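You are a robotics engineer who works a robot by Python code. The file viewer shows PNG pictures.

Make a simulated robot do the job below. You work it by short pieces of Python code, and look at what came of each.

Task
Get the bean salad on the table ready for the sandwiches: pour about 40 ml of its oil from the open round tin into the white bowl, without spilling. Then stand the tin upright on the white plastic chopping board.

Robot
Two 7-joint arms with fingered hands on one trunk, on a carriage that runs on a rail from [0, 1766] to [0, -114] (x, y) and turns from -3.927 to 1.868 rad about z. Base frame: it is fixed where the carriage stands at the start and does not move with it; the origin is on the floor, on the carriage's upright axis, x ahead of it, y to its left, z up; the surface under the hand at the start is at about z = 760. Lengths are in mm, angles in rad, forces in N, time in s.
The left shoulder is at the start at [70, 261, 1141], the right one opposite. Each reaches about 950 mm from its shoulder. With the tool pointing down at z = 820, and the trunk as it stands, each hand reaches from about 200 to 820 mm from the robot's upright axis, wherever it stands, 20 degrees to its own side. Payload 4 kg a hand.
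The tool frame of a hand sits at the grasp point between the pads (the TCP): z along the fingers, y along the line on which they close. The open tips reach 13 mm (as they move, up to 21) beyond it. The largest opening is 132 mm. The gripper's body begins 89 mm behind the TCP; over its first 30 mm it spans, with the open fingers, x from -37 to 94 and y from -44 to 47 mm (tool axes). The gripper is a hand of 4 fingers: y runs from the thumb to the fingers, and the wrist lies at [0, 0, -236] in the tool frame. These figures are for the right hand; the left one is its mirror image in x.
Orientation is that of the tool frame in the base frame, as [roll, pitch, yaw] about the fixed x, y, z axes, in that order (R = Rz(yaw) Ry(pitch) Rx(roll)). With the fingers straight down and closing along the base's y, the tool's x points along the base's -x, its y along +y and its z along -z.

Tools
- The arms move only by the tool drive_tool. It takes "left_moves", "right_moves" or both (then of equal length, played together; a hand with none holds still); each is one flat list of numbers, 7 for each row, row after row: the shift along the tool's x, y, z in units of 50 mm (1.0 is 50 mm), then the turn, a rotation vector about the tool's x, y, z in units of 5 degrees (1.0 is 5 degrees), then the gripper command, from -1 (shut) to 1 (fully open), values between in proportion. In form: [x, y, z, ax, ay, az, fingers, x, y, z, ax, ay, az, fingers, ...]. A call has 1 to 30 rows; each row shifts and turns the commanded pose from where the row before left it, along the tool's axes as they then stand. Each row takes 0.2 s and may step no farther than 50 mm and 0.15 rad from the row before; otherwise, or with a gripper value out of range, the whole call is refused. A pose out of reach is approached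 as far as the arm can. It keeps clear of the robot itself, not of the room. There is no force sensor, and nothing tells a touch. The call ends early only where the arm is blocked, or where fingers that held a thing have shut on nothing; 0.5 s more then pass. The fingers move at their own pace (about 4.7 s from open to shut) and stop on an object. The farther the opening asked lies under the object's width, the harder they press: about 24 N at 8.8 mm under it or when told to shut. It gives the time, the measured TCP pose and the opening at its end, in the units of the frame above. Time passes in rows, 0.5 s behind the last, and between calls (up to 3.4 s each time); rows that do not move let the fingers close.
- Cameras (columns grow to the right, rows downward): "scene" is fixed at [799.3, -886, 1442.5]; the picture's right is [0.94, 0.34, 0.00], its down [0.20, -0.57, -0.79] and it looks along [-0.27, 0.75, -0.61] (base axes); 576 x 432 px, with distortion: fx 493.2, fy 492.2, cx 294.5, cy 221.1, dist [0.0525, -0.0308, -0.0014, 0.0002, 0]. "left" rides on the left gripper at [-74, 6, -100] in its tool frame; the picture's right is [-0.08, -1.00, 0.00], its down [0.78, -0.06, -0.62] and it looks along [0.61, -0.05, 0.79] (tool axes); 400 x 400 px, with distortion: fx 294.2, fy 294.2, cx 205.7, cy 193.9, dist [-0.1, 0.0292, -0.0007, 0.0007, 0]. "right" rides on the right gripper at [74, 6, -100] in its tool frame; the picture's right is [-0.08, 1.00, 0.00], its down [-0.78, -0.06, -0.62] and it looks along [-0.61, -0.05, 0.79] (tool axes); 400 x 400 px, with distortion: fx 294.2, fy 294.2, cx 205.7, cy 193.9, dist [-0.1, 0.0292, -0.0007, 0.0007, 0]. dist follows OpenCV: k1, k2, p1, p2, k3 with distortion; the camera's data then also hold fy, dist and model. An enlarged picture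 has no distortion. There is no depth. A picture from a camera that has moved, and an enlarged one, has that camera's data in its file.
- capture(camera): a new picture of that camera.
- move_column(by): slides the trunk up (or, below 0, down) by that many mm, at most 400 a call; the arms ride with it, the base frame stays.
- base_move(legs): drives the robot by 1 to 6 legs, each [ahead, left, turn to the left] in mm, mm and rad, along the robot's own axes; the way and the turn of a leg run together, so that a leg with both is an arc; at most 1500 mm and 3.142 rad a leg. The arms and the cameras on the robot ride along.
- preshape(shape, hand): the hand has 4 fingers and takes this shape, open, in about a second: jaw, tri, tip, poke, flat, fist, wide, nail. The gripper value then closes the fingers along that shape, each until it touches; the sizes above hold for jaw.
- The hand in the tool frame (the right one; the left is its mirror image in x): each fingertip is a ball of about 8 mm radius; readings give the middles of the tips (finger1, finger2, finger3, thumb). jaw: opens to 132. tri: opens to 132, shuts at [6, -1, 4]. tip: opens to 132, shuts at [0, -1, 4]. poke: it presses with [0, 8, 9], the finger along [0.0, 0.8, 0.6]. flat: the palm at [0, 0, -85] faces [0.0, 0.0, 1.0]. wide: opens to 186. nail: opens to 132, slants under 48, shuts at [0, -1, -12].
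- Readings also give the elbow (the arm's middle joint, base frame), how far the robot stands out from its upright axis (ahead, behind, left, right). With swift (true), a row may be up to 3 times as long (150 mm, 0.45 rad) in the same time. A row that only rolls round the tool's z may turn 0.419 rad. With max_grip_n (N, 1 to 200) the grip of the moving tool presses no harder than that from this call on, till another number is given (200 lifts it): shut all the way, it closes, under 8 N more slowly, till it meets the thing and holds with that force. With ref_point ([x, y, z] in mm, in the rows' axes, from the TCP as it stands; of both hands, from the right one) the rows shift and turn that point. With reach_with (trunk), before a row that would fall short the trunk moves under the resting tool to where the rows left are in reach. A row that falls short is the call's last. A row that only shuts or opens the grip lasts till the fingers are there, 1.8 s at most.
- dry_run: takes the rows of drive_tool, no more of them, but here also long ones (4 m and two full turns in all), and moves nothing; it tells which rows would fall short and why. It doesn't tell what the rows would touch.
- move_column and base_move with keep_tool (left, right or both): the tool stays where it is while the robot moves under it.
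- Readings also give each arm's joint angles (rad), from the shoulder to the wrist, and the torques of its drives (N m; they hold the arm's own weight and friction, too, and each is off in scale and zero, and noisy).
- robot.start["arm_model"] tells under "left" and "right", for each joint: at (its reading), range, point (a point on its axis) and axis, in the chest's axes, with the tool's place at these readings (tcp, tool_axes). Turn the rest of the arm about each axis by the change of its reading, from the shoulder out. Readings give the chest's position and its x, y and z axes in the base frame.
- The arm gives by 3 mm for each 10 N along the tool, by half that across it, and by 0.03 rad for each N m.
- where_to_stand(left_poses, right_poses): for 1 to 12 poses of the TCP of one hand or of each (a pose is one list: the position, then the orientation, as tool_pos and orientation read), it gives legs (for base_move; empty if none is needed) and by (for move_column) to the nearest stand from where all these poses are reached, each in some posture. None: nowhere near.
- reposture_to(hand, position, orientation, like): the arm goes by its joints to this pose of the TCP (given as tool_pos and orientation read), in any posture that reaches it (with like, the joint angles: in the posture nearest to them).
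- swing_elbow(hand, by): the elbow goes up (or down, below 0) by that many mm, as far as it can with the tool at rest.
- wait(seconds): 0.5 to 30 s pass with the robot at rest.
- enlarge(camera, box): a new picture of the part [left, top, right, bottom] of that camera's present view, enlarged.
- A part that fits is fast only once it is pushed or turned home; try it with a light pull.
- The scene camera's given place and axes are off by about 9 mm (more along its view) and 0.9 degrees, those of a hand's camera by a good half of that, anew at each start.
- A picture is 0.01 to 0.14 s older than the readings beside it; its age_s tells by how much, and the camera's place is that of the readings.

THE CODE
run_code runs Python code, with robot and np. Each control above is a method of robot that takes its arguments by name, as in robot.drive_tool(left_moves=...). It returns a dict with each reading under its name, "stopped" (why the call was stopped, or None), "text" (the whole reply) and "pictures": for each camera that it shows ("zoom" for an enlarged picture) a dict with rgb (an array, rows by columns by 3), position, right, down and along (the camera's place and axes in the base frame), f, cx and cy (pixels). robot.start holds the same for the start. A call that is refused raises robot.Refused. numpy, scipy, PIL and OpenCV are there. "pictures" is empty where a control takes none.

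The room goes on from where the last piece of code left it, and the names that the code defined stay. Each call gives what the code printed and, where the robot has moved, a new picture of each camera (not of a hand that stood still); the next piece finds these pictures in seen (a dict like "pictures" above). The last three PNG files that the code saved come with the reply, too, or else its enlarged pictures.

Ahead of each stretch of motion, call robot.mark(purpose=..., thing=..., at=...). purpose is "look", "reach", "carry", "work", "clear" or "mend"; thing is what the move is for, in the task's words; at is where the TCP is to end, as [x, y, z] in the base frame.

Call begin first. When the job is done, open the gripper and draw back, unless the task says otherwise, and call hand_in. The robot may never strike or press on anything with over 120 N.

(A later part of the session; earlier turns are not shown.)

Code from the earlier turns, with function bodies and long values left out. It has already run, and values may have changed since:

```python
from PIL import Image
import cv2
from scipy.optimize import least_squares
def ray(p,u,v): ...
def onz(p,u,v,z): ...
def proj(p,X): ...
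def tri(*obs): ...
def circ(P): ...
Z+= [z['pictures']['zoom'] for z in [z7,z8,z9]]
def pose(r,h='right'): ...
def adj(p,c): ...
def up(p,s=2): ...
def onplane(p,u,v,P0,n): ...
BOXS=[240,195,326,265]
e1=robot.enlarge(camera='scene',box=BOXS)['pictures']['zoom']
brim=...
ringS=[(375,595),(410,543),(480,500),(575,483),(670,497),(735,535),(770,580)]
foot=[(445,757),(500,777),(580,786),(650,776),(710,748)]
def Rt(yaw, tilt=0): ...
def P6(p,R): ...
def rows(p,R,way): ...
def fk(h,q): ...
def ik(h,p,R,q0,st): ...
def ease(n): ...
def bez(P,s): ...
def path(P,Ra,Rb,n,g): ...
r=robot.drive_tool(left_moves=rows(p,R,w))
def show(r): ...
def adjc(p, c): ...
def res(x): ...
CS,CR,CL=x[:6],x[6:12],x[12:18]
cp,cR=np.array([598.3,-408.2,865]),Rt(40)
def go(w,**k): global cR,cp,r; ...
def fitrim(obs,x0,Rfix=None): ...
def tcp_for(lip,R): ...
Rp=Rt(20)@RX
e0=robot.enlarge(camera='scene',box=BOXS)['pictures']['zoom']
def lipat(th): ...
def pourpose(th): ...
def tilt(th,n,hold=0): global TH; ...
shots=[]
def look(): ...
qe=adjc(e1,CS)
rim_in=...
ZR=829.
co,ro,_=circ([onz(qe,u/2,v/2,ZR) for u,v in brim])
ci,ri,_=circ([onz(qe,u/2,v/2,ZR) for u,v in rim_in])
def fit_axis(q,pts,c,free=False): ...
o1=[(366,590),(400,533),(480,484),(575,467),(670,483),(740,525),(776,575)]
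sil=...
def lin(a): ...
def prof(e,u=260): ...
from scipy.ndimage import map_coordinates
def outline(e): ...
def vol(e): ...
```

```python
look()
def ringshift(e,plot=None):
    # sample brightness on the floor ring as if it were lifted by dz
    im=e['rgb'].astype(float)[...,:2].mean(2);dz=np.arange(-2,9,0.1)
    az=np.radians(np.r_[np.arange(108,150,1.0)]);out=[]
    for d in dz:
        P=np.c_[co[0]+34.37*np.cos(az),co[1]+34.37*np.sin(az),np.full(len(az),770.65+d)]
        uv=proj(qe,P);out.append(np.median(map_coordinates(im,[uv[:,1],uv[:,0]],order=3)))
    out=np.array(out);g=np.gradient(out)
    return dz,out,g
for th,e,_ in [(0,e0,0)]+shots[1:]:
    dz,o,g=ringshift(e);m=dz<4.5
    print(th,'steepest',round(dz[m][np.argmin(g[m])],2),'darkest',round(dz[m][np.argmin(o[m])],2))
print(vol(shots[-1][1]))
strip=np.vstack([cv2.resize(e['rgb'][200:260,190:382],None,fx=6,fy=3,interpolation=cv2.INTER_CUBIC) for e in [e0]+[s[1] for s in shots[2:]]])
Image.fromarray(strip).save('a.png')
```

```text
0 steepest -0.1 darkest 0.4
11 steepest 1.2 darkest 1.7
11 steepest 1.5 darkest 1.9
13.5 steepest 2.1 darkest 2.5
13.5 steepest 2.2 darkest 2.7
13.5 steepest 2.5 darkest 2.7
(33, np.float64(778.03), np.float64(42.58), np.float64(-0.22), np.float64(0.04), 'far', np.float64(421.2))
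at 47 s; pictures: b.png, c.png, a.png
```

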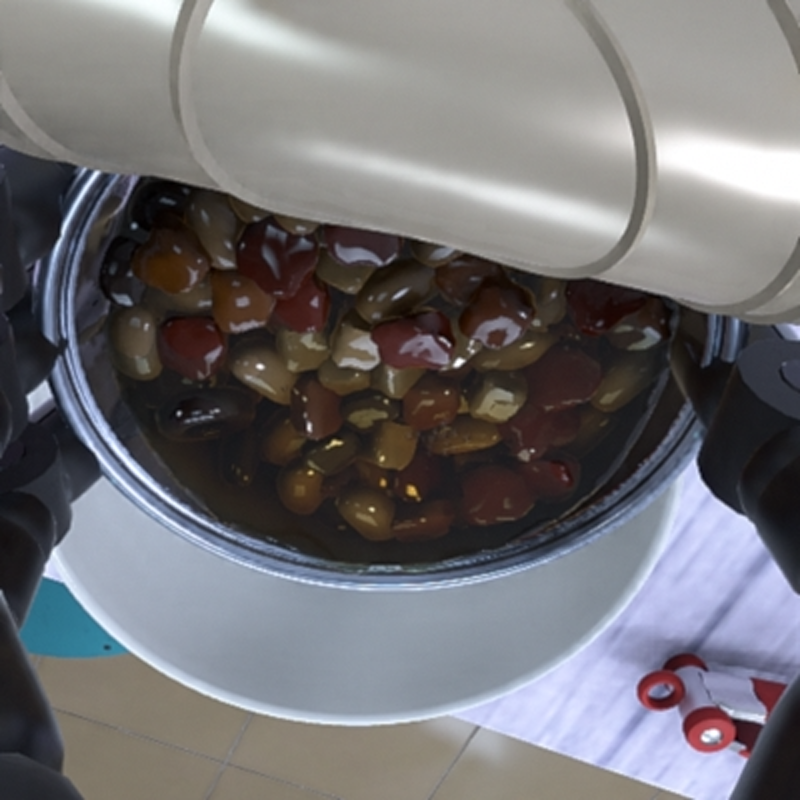

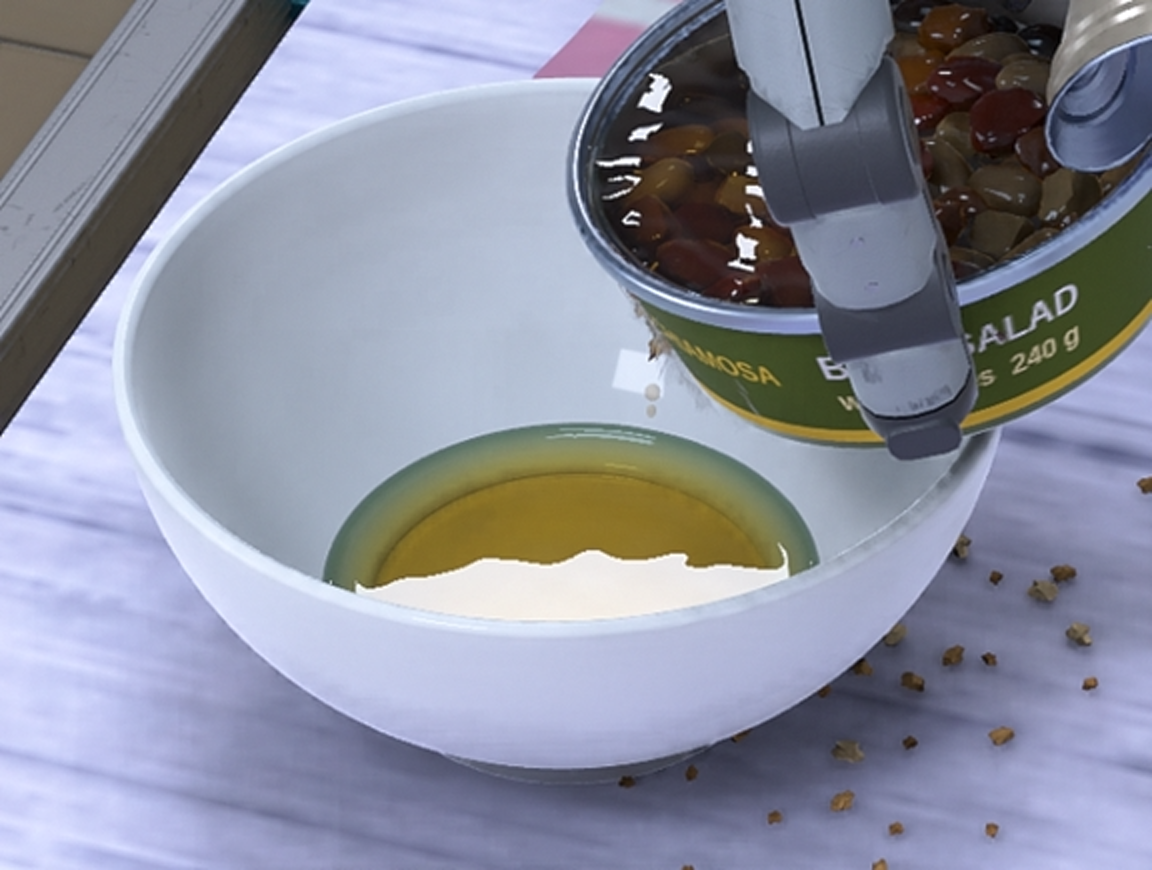

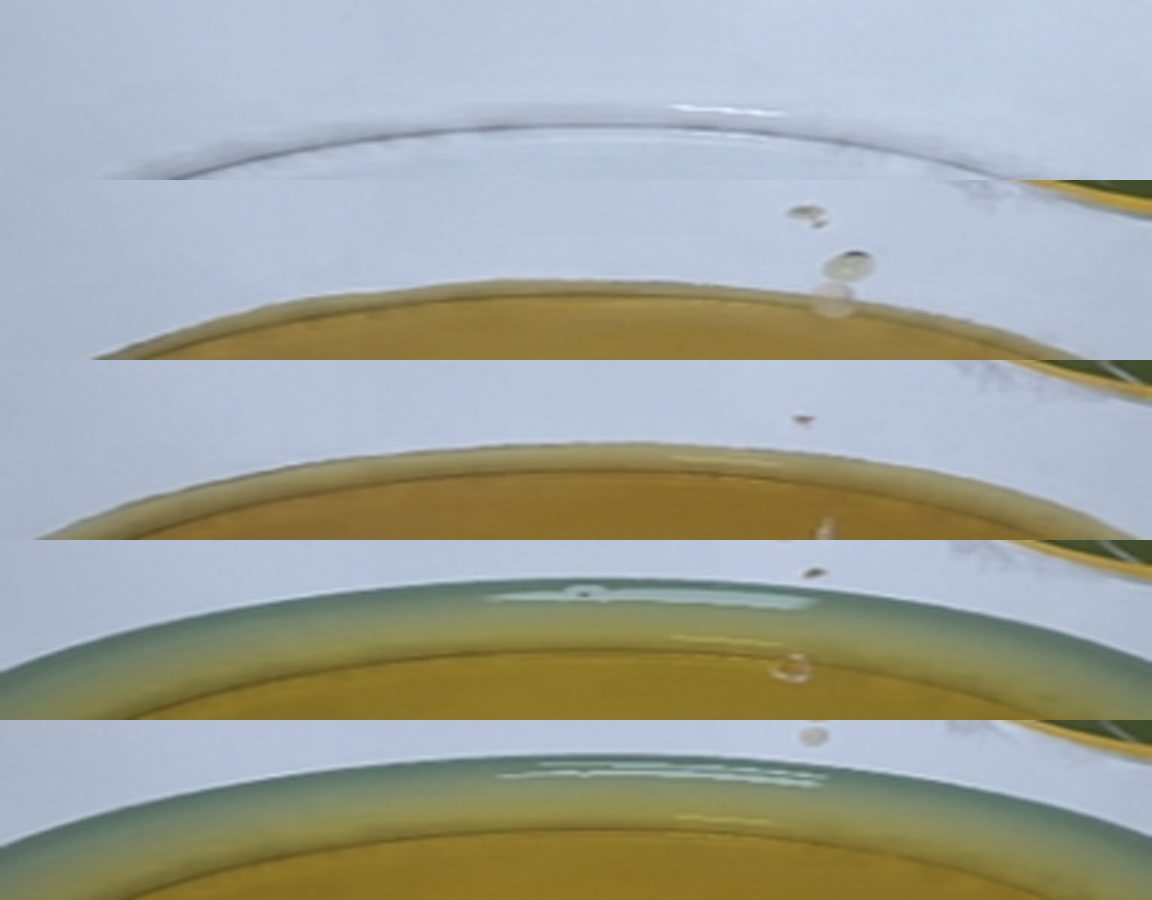

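```python
tilt(15,5,20);look()
def lift(e):
    dz,o0,_=ringshift(e0);_,o,_=ringshift(e)
    g0=np.gradient(o0);g=np.gradient(o)
    def pk(g,lo,hi):
        m=(dz>lo)&(dz<hi);i=np.where(m)[0][np.argmin(g[m])];w=np.clip(-g[i-4:i+5],0,None)**2;return (dz[i-4:i+5]*w).sum()/w.sum()
    return round(pk(g,0.5,6.5)-pk(g0,-1,1),2)
for th,e,_ in shots[1:]:print(th,lift(e))
print(vol(shots[-1][1]))
```

```text
55.1 None [ 553.2 -125.3  869. ] [3.115, 0.262, -2.792] 84.2 [1.566, 1.216, -1.662, 2.112, -1.815, 1.669, 0.644] [[-22.8, 48.0, 4.7], [-0.4, 52.7, 4.8], [23.6, 48.3, 5.2], [-0.1, -55.6, 2.9]] [12.47, 0.15, 8.13, -1.65, 1.43, 0.41, -0.37]
11 1.35
11 1.58
13.5 2.2
13.5 2.36
13.5 2.51
15 2.7
(33, np.float64(778.65), np.float64(43.39), np.float64(-0.25), np.float64(0.05), 'far', np.float64(415.6))
at 56 s; pictures: scene, b.png, c.png
```

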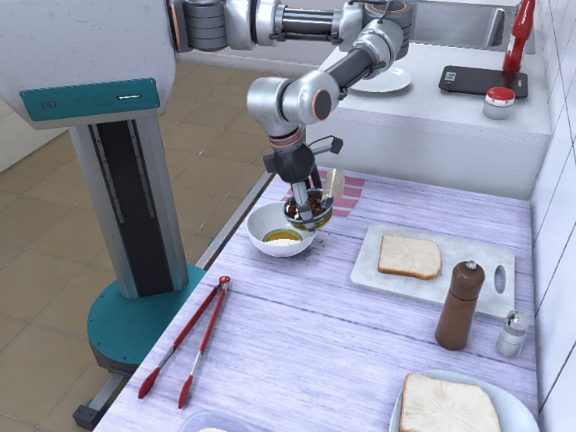

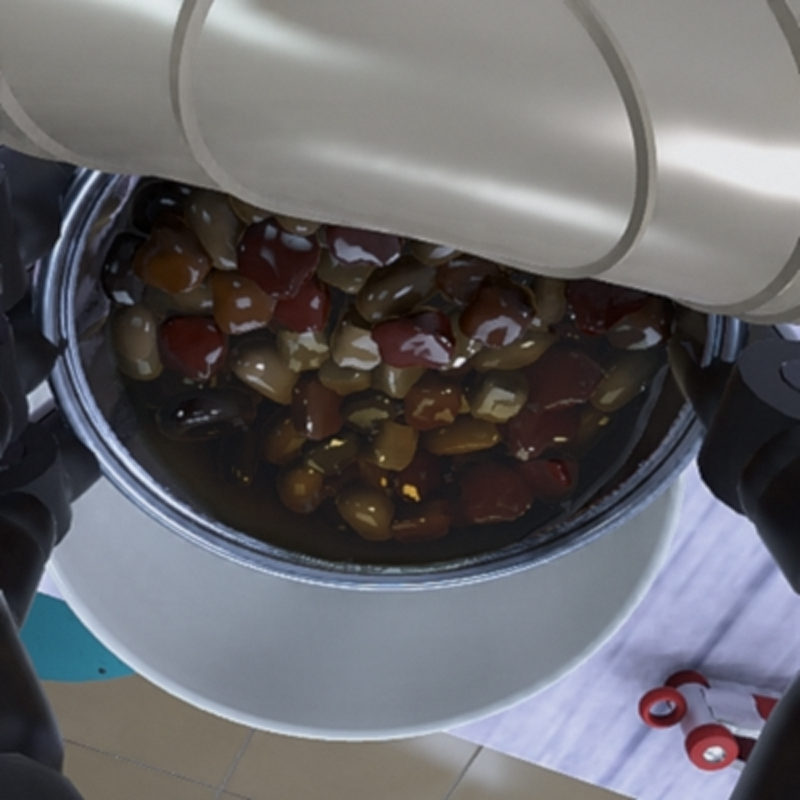

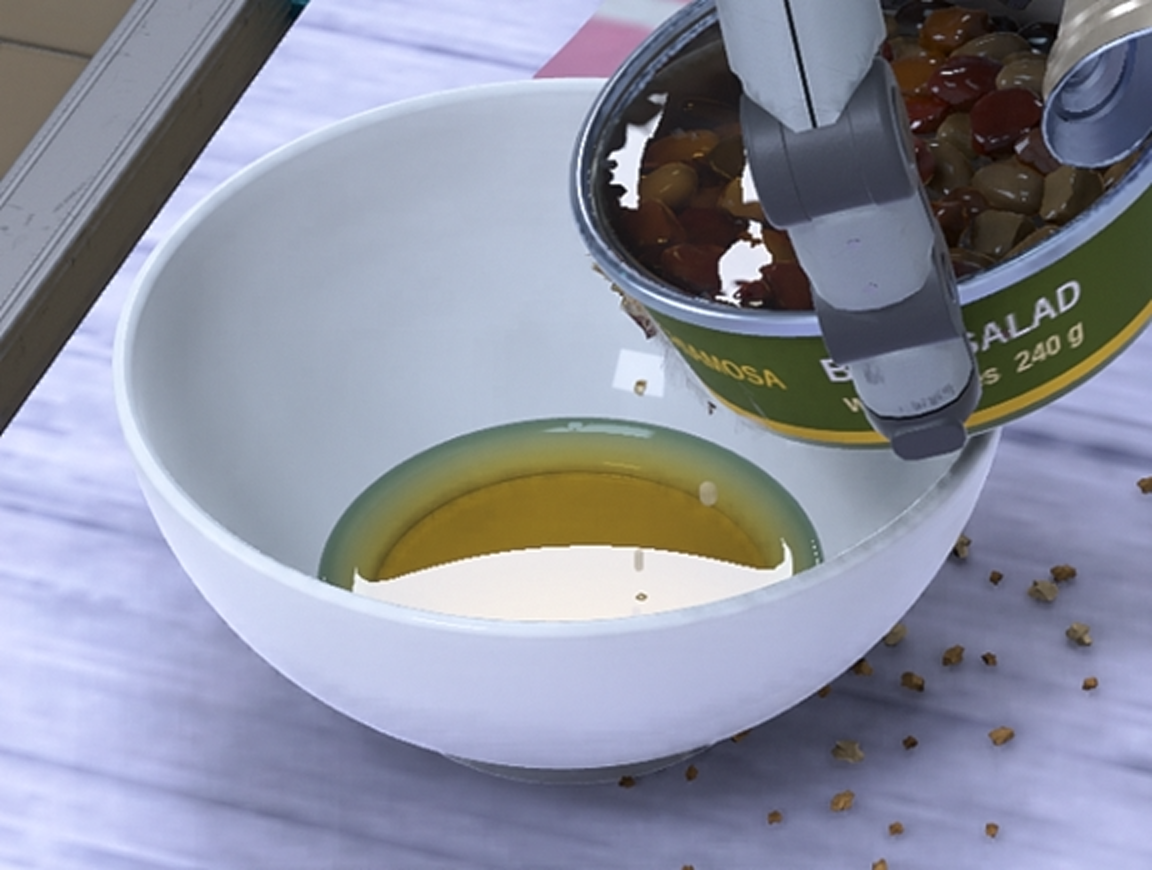

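```python
tilt(19,9,20);look()
print(lift(shots[-1][1]),vol(shots[-1][1]))
```

```text
64.8 None [ 551.6 -125.8  868.4] [3.115, 0.332, -2.793] 84.2 [1.567, 1.178, -1.67, 2.136, -1.862, 1.719, 0.702] [[-22.8, 48.0, 4.7], [-0.4, 52.7, 4.8], [23.6, 48.3, 5.2], [-0.1, -55.6, 2.9]] [12.81, -0.19, 8.18, -1.56, 1.31, 0.6, -0.32]
3.76 (24, np.float64(781.08), np.float64(46.65), np.float64(-0.19), np.float64(0.07), 'far', np.float64(393.1))
at 65 s; pictures: scene, left, b.png, c.png
```

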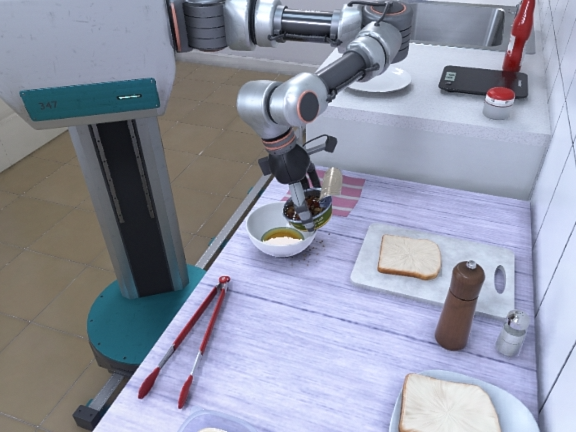

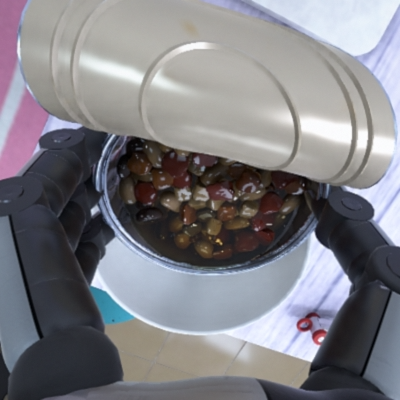

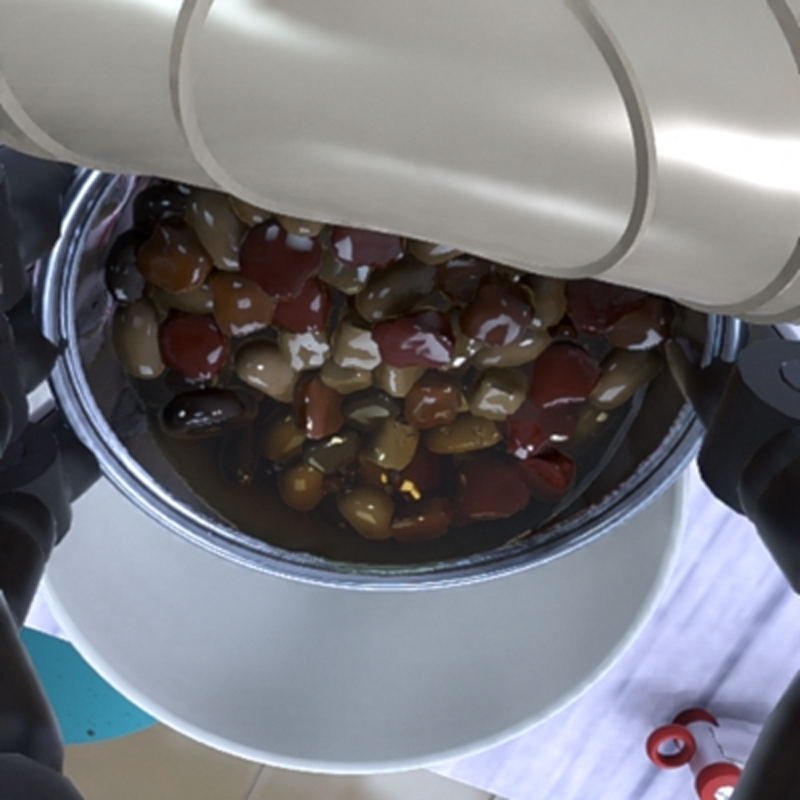

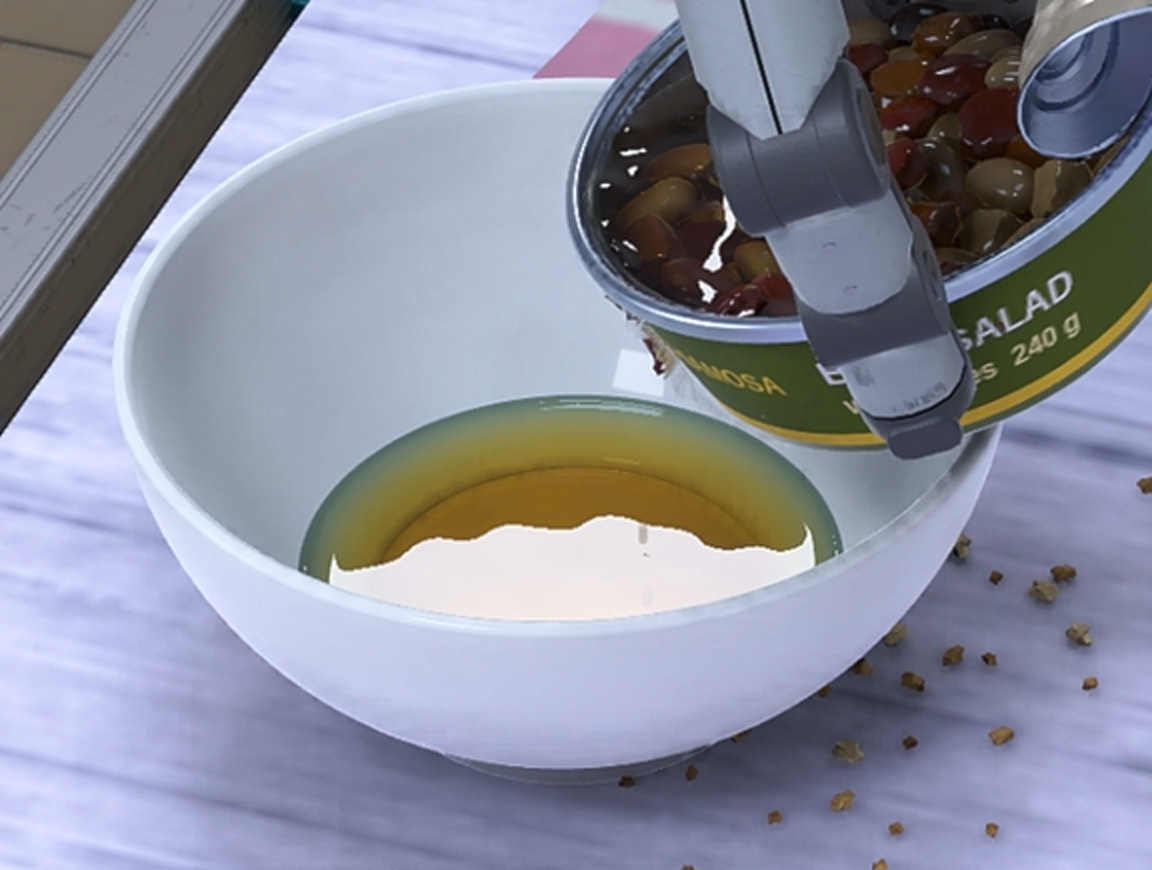

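```python
tilt(0,13,10);look()
print(lift(shots[-1][1]),vol(shots[-1][1]))
PZ=[770.65,773.38,774.88,777.79,778.65,781.08,783];PR=[34.37,35.2,37.64,42.17,43.39,46.65,49]
def V(z):
    zs_=np.linspace(PZ[0],z,200);return np.pi*np.mean(np.interp(zs_,PZ,PR)**2)*(z-PZ[0])/1000
D=np.array([(lift(e),vol(e)[1]) for _,e,_ in shots[4:]]);k=np.polyfit(D[:,1],D[:,0],1);men=-k[1]/k[0]-770.65
print(D,k[0],'meniscus',men,[round(V(z-men),1) for z in D[:,1]])
```

```text
73.4 None [ 556.8 -123.8  871.9] [3.114, 0.004, -2.793] 84.2 [1.522, 1.335, -1.613, 2.005, -1.613, 1.52, 0.415] [[-22.8, 48.0, 4.7], [-0.4, 52.7, 4.8], [23.6, 48.3, 5.2], [-0.1, -55.6, 2.9]] [11.48, 0.31, 8.79, -1.73, 1.8, 0.18, -0.28]
3.82 (28, np.float64(782.19), np.float64(44.1), np.float64(-0.48), np.float64(0.72), 'far', np.float64(398.4))
[[  2.36 777.79]
 [  2.51 778.03]
 [  2.7  778.65]
 [  3.76 781.08]
 [  3.82 782.19]] 0.35219802582093 meniscus 0.29488533762332736 [np.float64(29.6), np.float64(30.9), np.float64(34.4), np.float64(49.6), np.float64(57.3)]
at 74 s; pictures: scene, left, b.png, c.png
```

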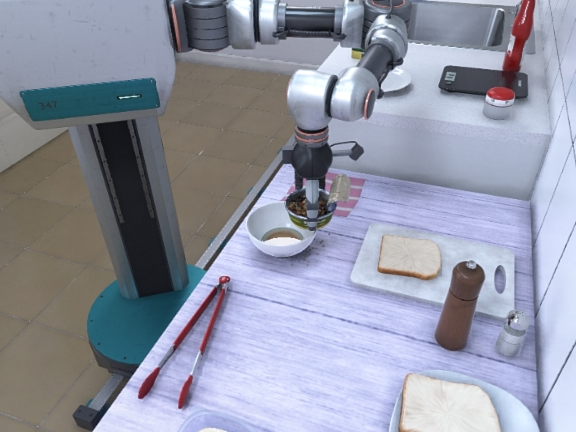

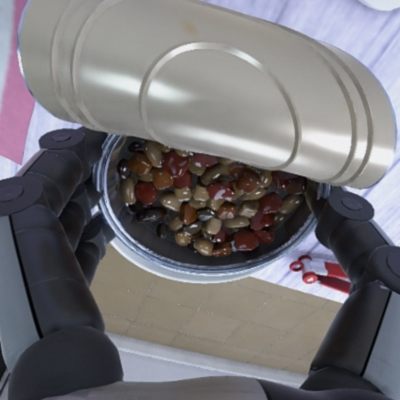

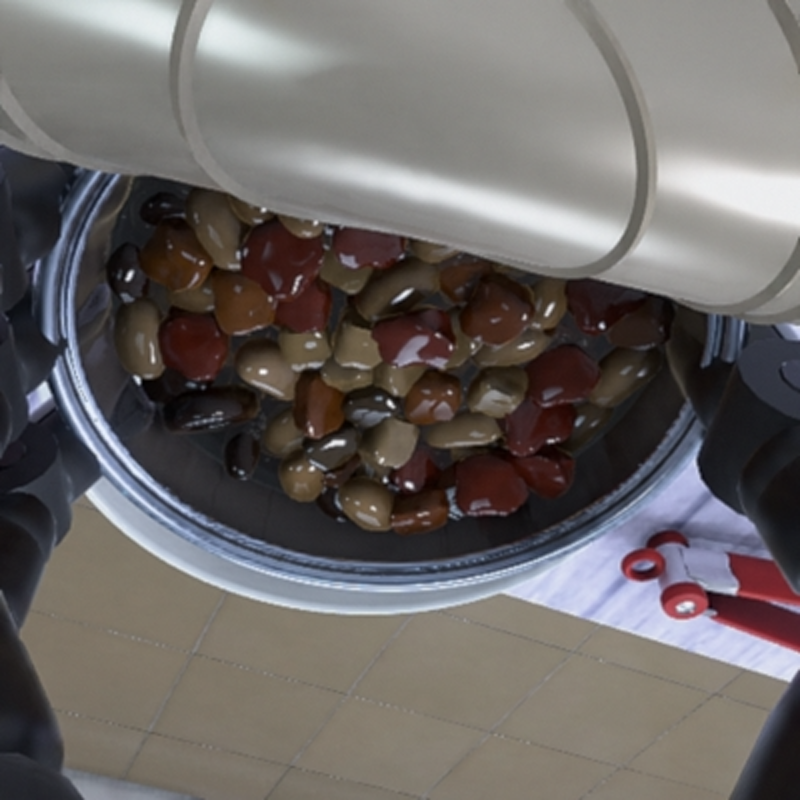

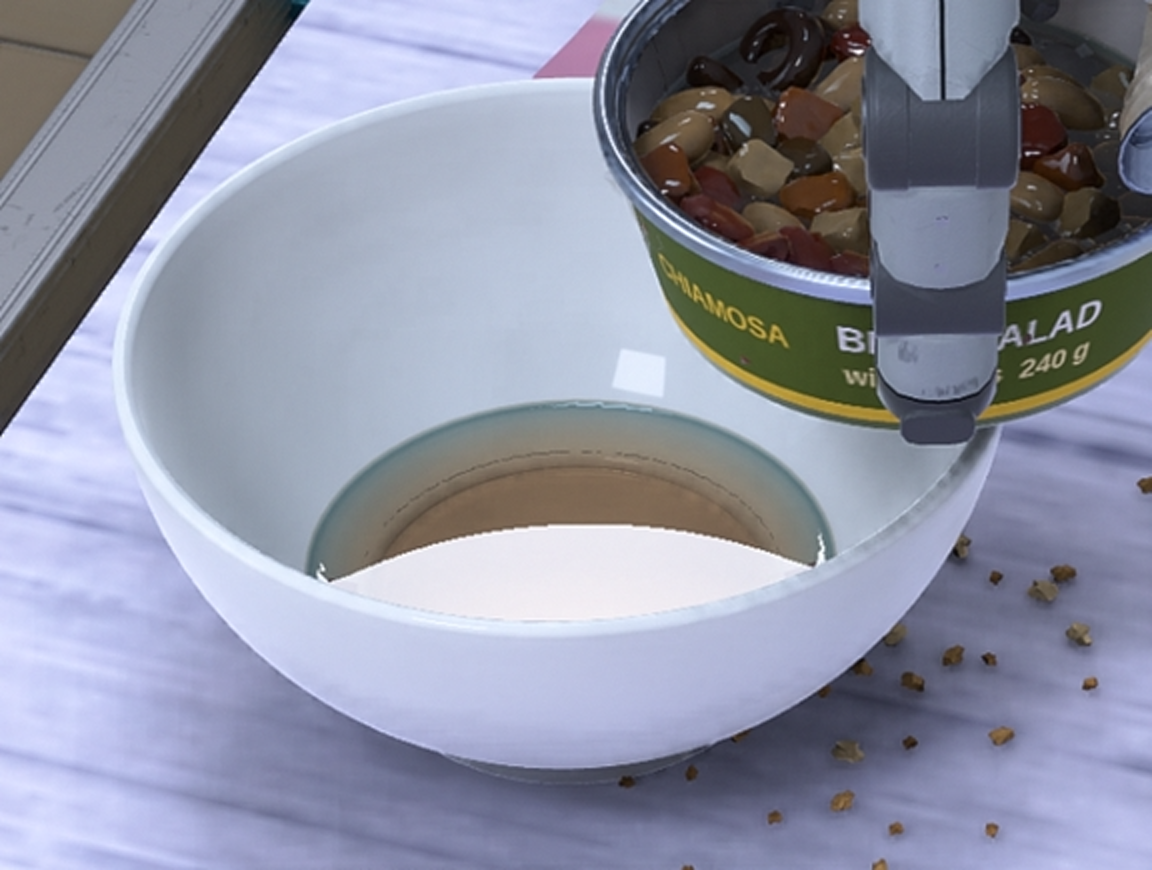

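```python
of=np.array([(305,572),(322,517),(375,460),(460,416),(575,399),(690,413),(770,452),(820,505),(836,552)])/2
print(fit_axis(qe,of,co))
k=np.polyfit(D[:4,1],D[:4,0],1);print('slope',k[0],'V',V(770.65+3.82/k[0]))
q4=adjc(Z[4],CS);q8=adjc(Z[8],CR)
zb=robot.enlarge(camera='scene',box=[405,225,525,325])['pictures']['zoom'];qb=adjc(zb,CS)
zc=robot.enlarge(camera='scene',box=[345,250,425,310])['pictures']['zoom'];Image.fromarray(up(zc)).save('b.png')
for zt in(771,):
    print('board',[onz(q4,u,v,zt) for u,v in[(92,50),(27,225),(502,130),(500,332)]])
    print('board R',[onz(q8,u,v,zt) for u,v in[(250,57),(196,292)]])
    print('hole',[onz(q4,u,v,zt) for u,v in[(463,173),(445,212),(460,256),(478,215)]])
print('bread',[onz(q4,u,v,783) for u,v in[(250,100),(283,120),(293,150),(291,180),(277,200),(250,205)]])
print('mill',tri((q4,380,171),(q8,196,360)),'salt',onz(q4,483,410,762),'wall',onz(q4,555,200,762),onz(q8,100,313,762))
im=up(zb).copy();a=np.radians(np.arange(0,361,6))
for rr,z,c in((42.3,771,(255,0,0)),(52.5,806,(0,160,0))):
    cv2.polylines(im,[(proj(qb,np.c_[877+rr*np.cos(a),-106+rr*np.sin(a),np.full(len(a),z)])*2).astype(np.int32)],False,c,2)
Image.fromarray(im).save('a.png')
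```

```text
(array([781.15,  45.11,  -0.05]), np.float64(0.17606988487271438))
slope 0.4204041435926226 V 42.807876445796744
board [array([662.3 ,  -6.32, 771.  ]), array([ 662.64, -206.73,  771.  ]), array([960.09,  -2.84, 771.  ]), array([ 959.87, -201.78,  771.  ])]
board R [array([ 657.73, -207.37,  771.  ]), array([ 959.21, -200.96,  771.  ])]
hole [array([934.91, -59.26, 771.  ]), array([ 924.5, -103.4,  771. ]), array([ 935.06, -142.64,  771.  ]), array([945.4 , -99.21, 771.  ])]
bread [array([785.42, -42.6 , 783.  ]), array([810.55, -57.38, 783.  ]), array([820.86, -87.51, 783.  ]), array([ 823.01, -118.82,  783.  ]), array([ 816.43, -141.62,  783.  ]), array([ 800.11, -152.28,  783.  ])]
mill (array([ 859.89, -272.51,  936.71]), [np.float64(0.08943323310878508), np.float64(0.08943323310895586)]) salt [ 952.98 -259.01  762.  ] wall [996.84 -56.36 762.  ] [ 998.49 -309.4   762.  ]
at 77 s; pictures: b.png, a.png
```

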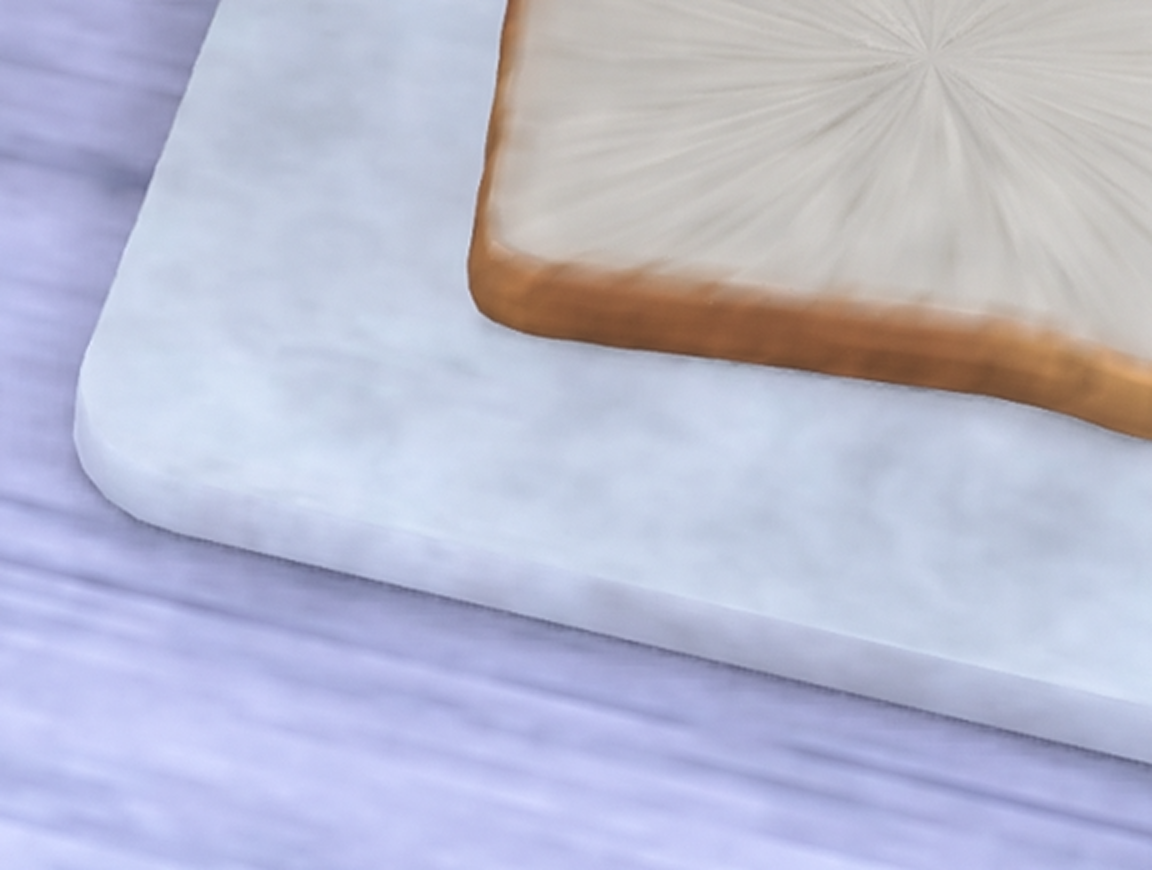

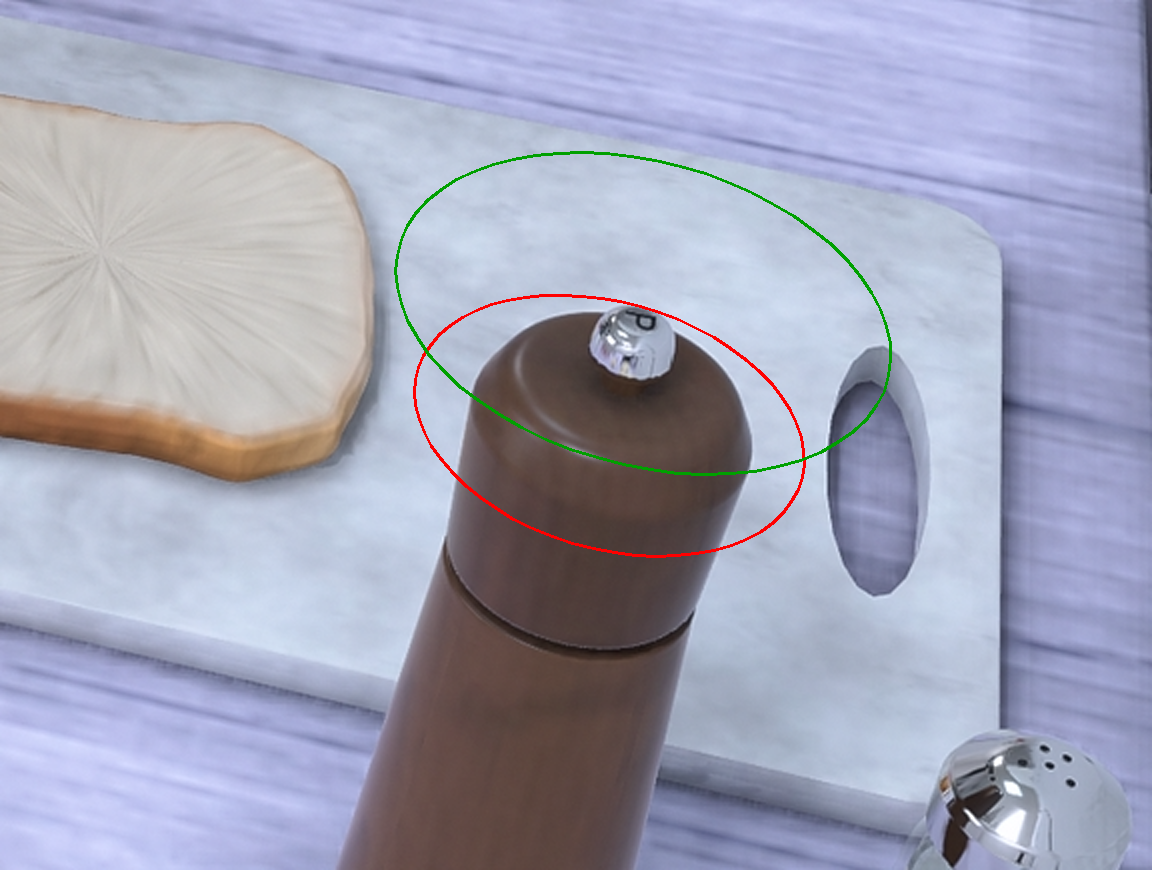

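```python
robot.mark(purpose='carry',thing='tin onto the white plastic chopping board',at=[877,-106,799])
w=path([cp,(700,-116,880),(877,-106,875),(877,-106,822)],cR,Rp,20,-1)
print(robot.dry_run(left_moves=rows(cp,cR,w+[((877,-106,799),Rp,-1),((877,-106,880),Rp,-1)]))['text'])
go(w)
BOXB=[395,185,545,310]
zb2=robot.enlarge(camera='scene',box=BOXB)['pictures']['zoom'];qb=adjc(zb2,CS)
im=up(zb2).copy()
for rr,z,c in((42.3,772,(255,0,0)),(52.5,829,(0,200,0))):
    cv2.polylines(im,[(proj(qb,np.c_[877+rr*np.cos(a),-106+rr*np.sin(a),np.full(len(a),z)])*2).astype(np.int32)],False,c,1)
Image.fromarray(im).save('a.png')
pic5=robot.capture(camera='left')['pictures']['left'];Image.fromarray(up(pic5,2.5)).save('b.png')
```

```text
every row is in reach
left fingertips at the last pose, as now bent (base frame): [[883.0, -55.0, 876.0], [859.0, -58.0, 876.0], [840.0, -70.0, 876.0], [896.0, -159.0, 875.0]]
81.5 None [ 878.3 -108.3  821. ] [3.114, 0.004, -2.793] 84.2 [1.422, 1.059, -1.606, 0.695, -1.51, 1.429, -0.623] [[-22.8, 48.0, 4.7], [-0.4, 52.7, 4.8], [23.6, 48.3, 5.2], [-0.1, -55.6, 2.9]] [16.53, 2.72, 6.06, -3.06, 1.8, 0.09, -0.39]
at 82 s; pictures: scene, left, a.png, b.png
```

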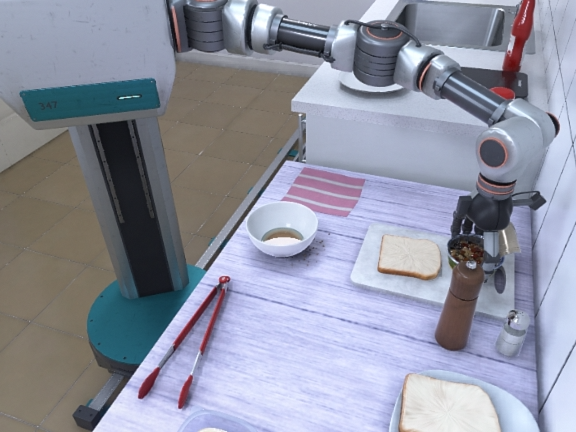

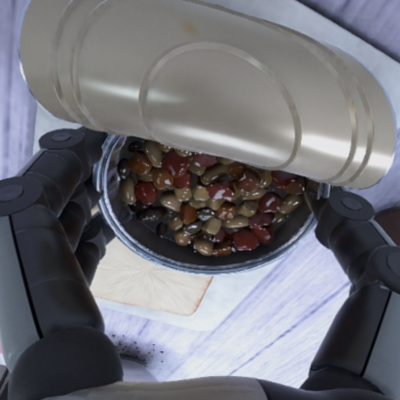

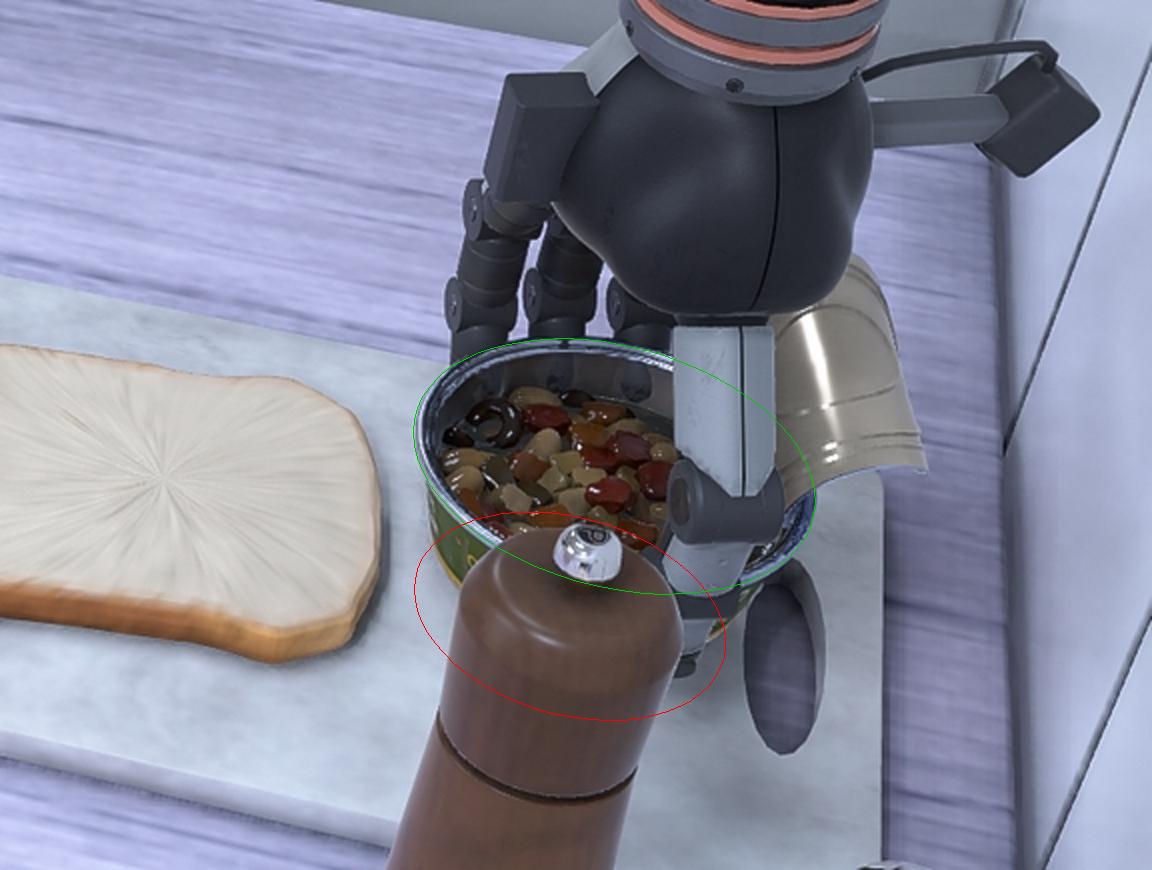

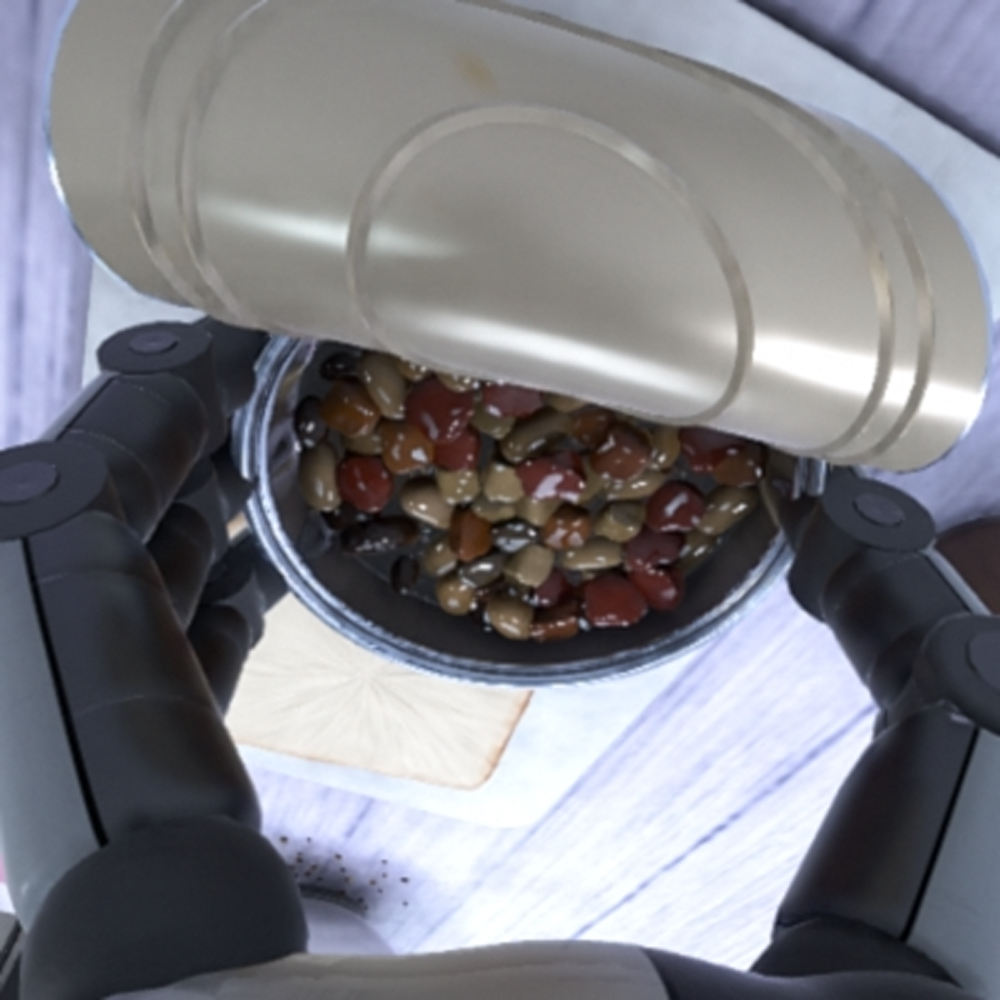

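```python
q=adjc(pic5,CL);print([onz(q,u/2.5,v/2.5,772) for u,v in[(745,2),(998,158),(92,265),(82,380),(530,826)]])
w=path([cp,(877,-106,799.3)],cR,Rp,7,-1);go(w)
zb3=robot.enlarge(camera='scene',box=[425,225,515,305])['pictures']['zoom'];qb=adjc(zb3,CS)
im=up(zb3).copy()
for rr,z,c in((42.3,772,(255,0,0)),):
    cv2.polylines(im,[(proj(qb,np.c_[877+rr*np.cos(a),-106+rr*np.sin(a),np.full(len(a),z)])*2).astype(np.int32)],False,c,1)
Image.fromarray(im).save('a.png')
```

```text
[array([ 961.8 , -112.11,  772.  ]), array([ 961.63, -175.27,  772.  ]), array([857.74,  -4.75, 772.  ]), array([824.3 ,  -4.94, 772.  ]), array([ 670.35, -203.34,  772.  ])]
87.0 None [ 877.3 -108.1  799.4] [3.117, 0.003, -2.792] 84.3 [1.379, 1.045, -1.6, 0.667, -1.494, 1.391, -0.639] [[-22.8, 48.0, 4.7], [-0.4, 52.7, 4.8], [23.6, 48.3, 5.2], [-0.1, -55.6, 2.9]] [15.15, 1.67, 5.73, -2.58, 1.64, 0.06, -0.31]
at 87 s; pictures: scene, left, a.png
```

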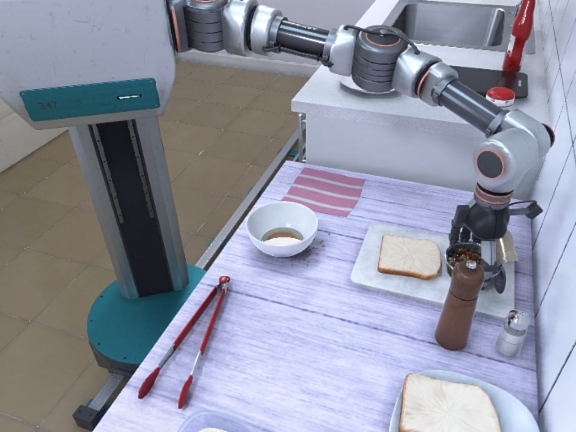

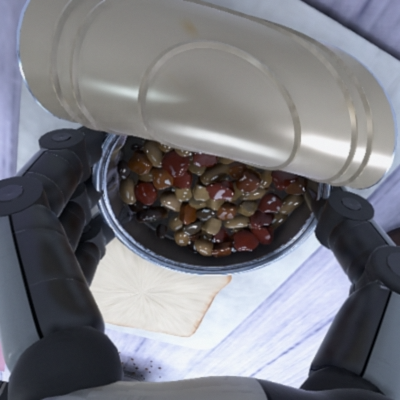

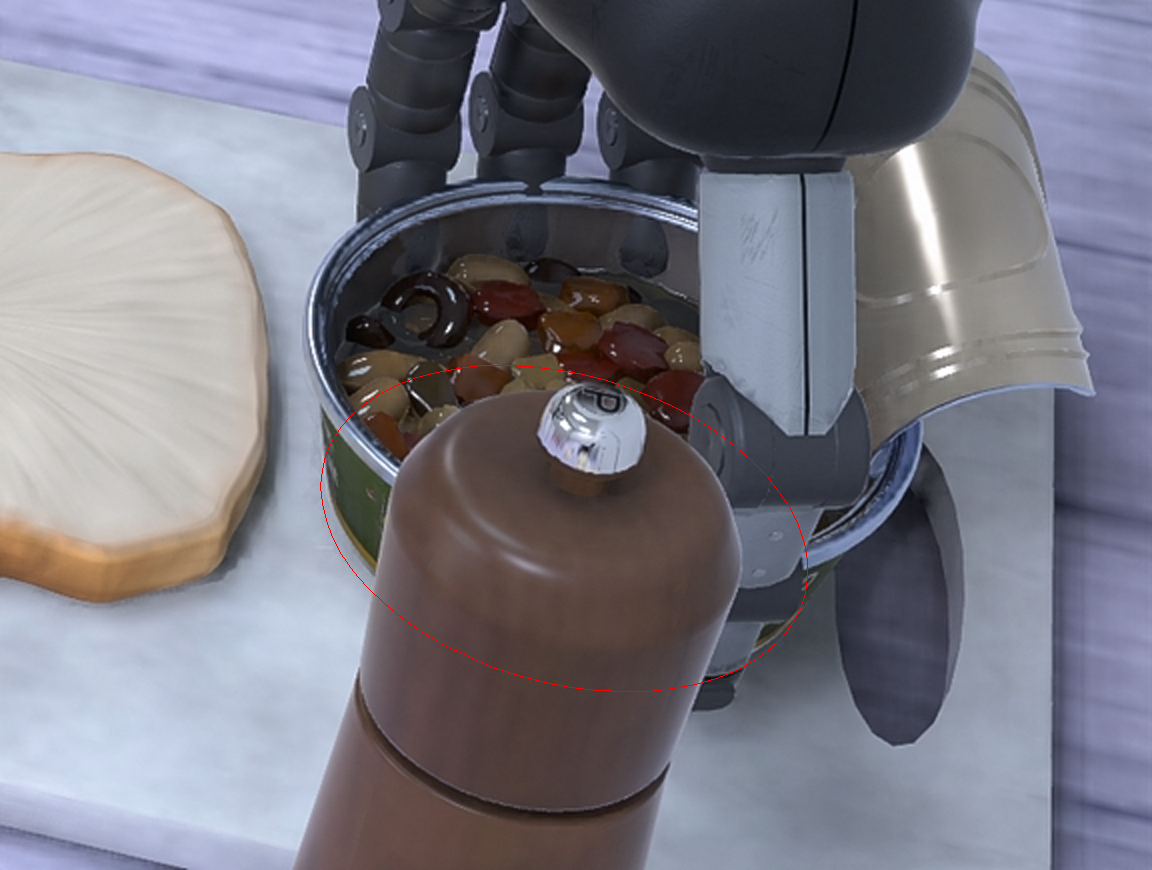

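```python
robot.mark(purpose='clear',thing='open round tin',at=[780,-80,960])
go([(cp,cR,1),(cp,cR,1)])
if r['left_finger_gap']>122:
    w=path([cp,cp+[0,0,80],cp+[0,0,140],(780,-80,960)],cR,Rt(20),14,1);go(w)
zb4=robot.enlarge(camera='scene',box=[405,220,535,320])['pictures']['zoom'];Image.fromarray(up(zb4)).save('a.png')
zb5=robot.enlarge(camera='scene',box=[200,190,460,390])['pictures']['zoom'];Image.fromarray(up(zb5)).save('b.png')
ef=robot.enlarge(camera='scene',box=BOXS)['pictures']['zoom'];Image.fromarray(up(ef)).save('c.png');print(lift(ef),V(770.65+lift(ef)/0.423))
```

```text
88.2 None [ 878.1 -106.1  798.8] [3.116, 0.003, -2.792] 131.6 [1.377, 1.045, -1.6, 0.667, -1.494, 1.391, -0.637] [[-23.6, 74.6, 5.4], [0.2, 74.4, 4.9], [22.9, 73.9, 5.3], [-0.2, -75.2, 4.8]] [16.75, 2.39, 6.03, -2.72, 1.54, 0.29, -0.41]
91.5 None [782.2 -80.9 960.1] [-3.14, 0.0, -2.792] 131.6 [1.721, 1.349, -1.6, 1.314, -1.571, 1.689, -0.291] [[-23.6, 74.6, 5.4], [0.2, 74.4, 4.9], [22.9, 73.9, 5.3], [-0.2, -75.2, 4.8]] [11.76, -1.91, 8.99, -1.26, 1.7, 0.13, -0.28]
3.84 42.754274518945856
at 93 s; pictures: scene, left, a.png, b.png, c.png
```

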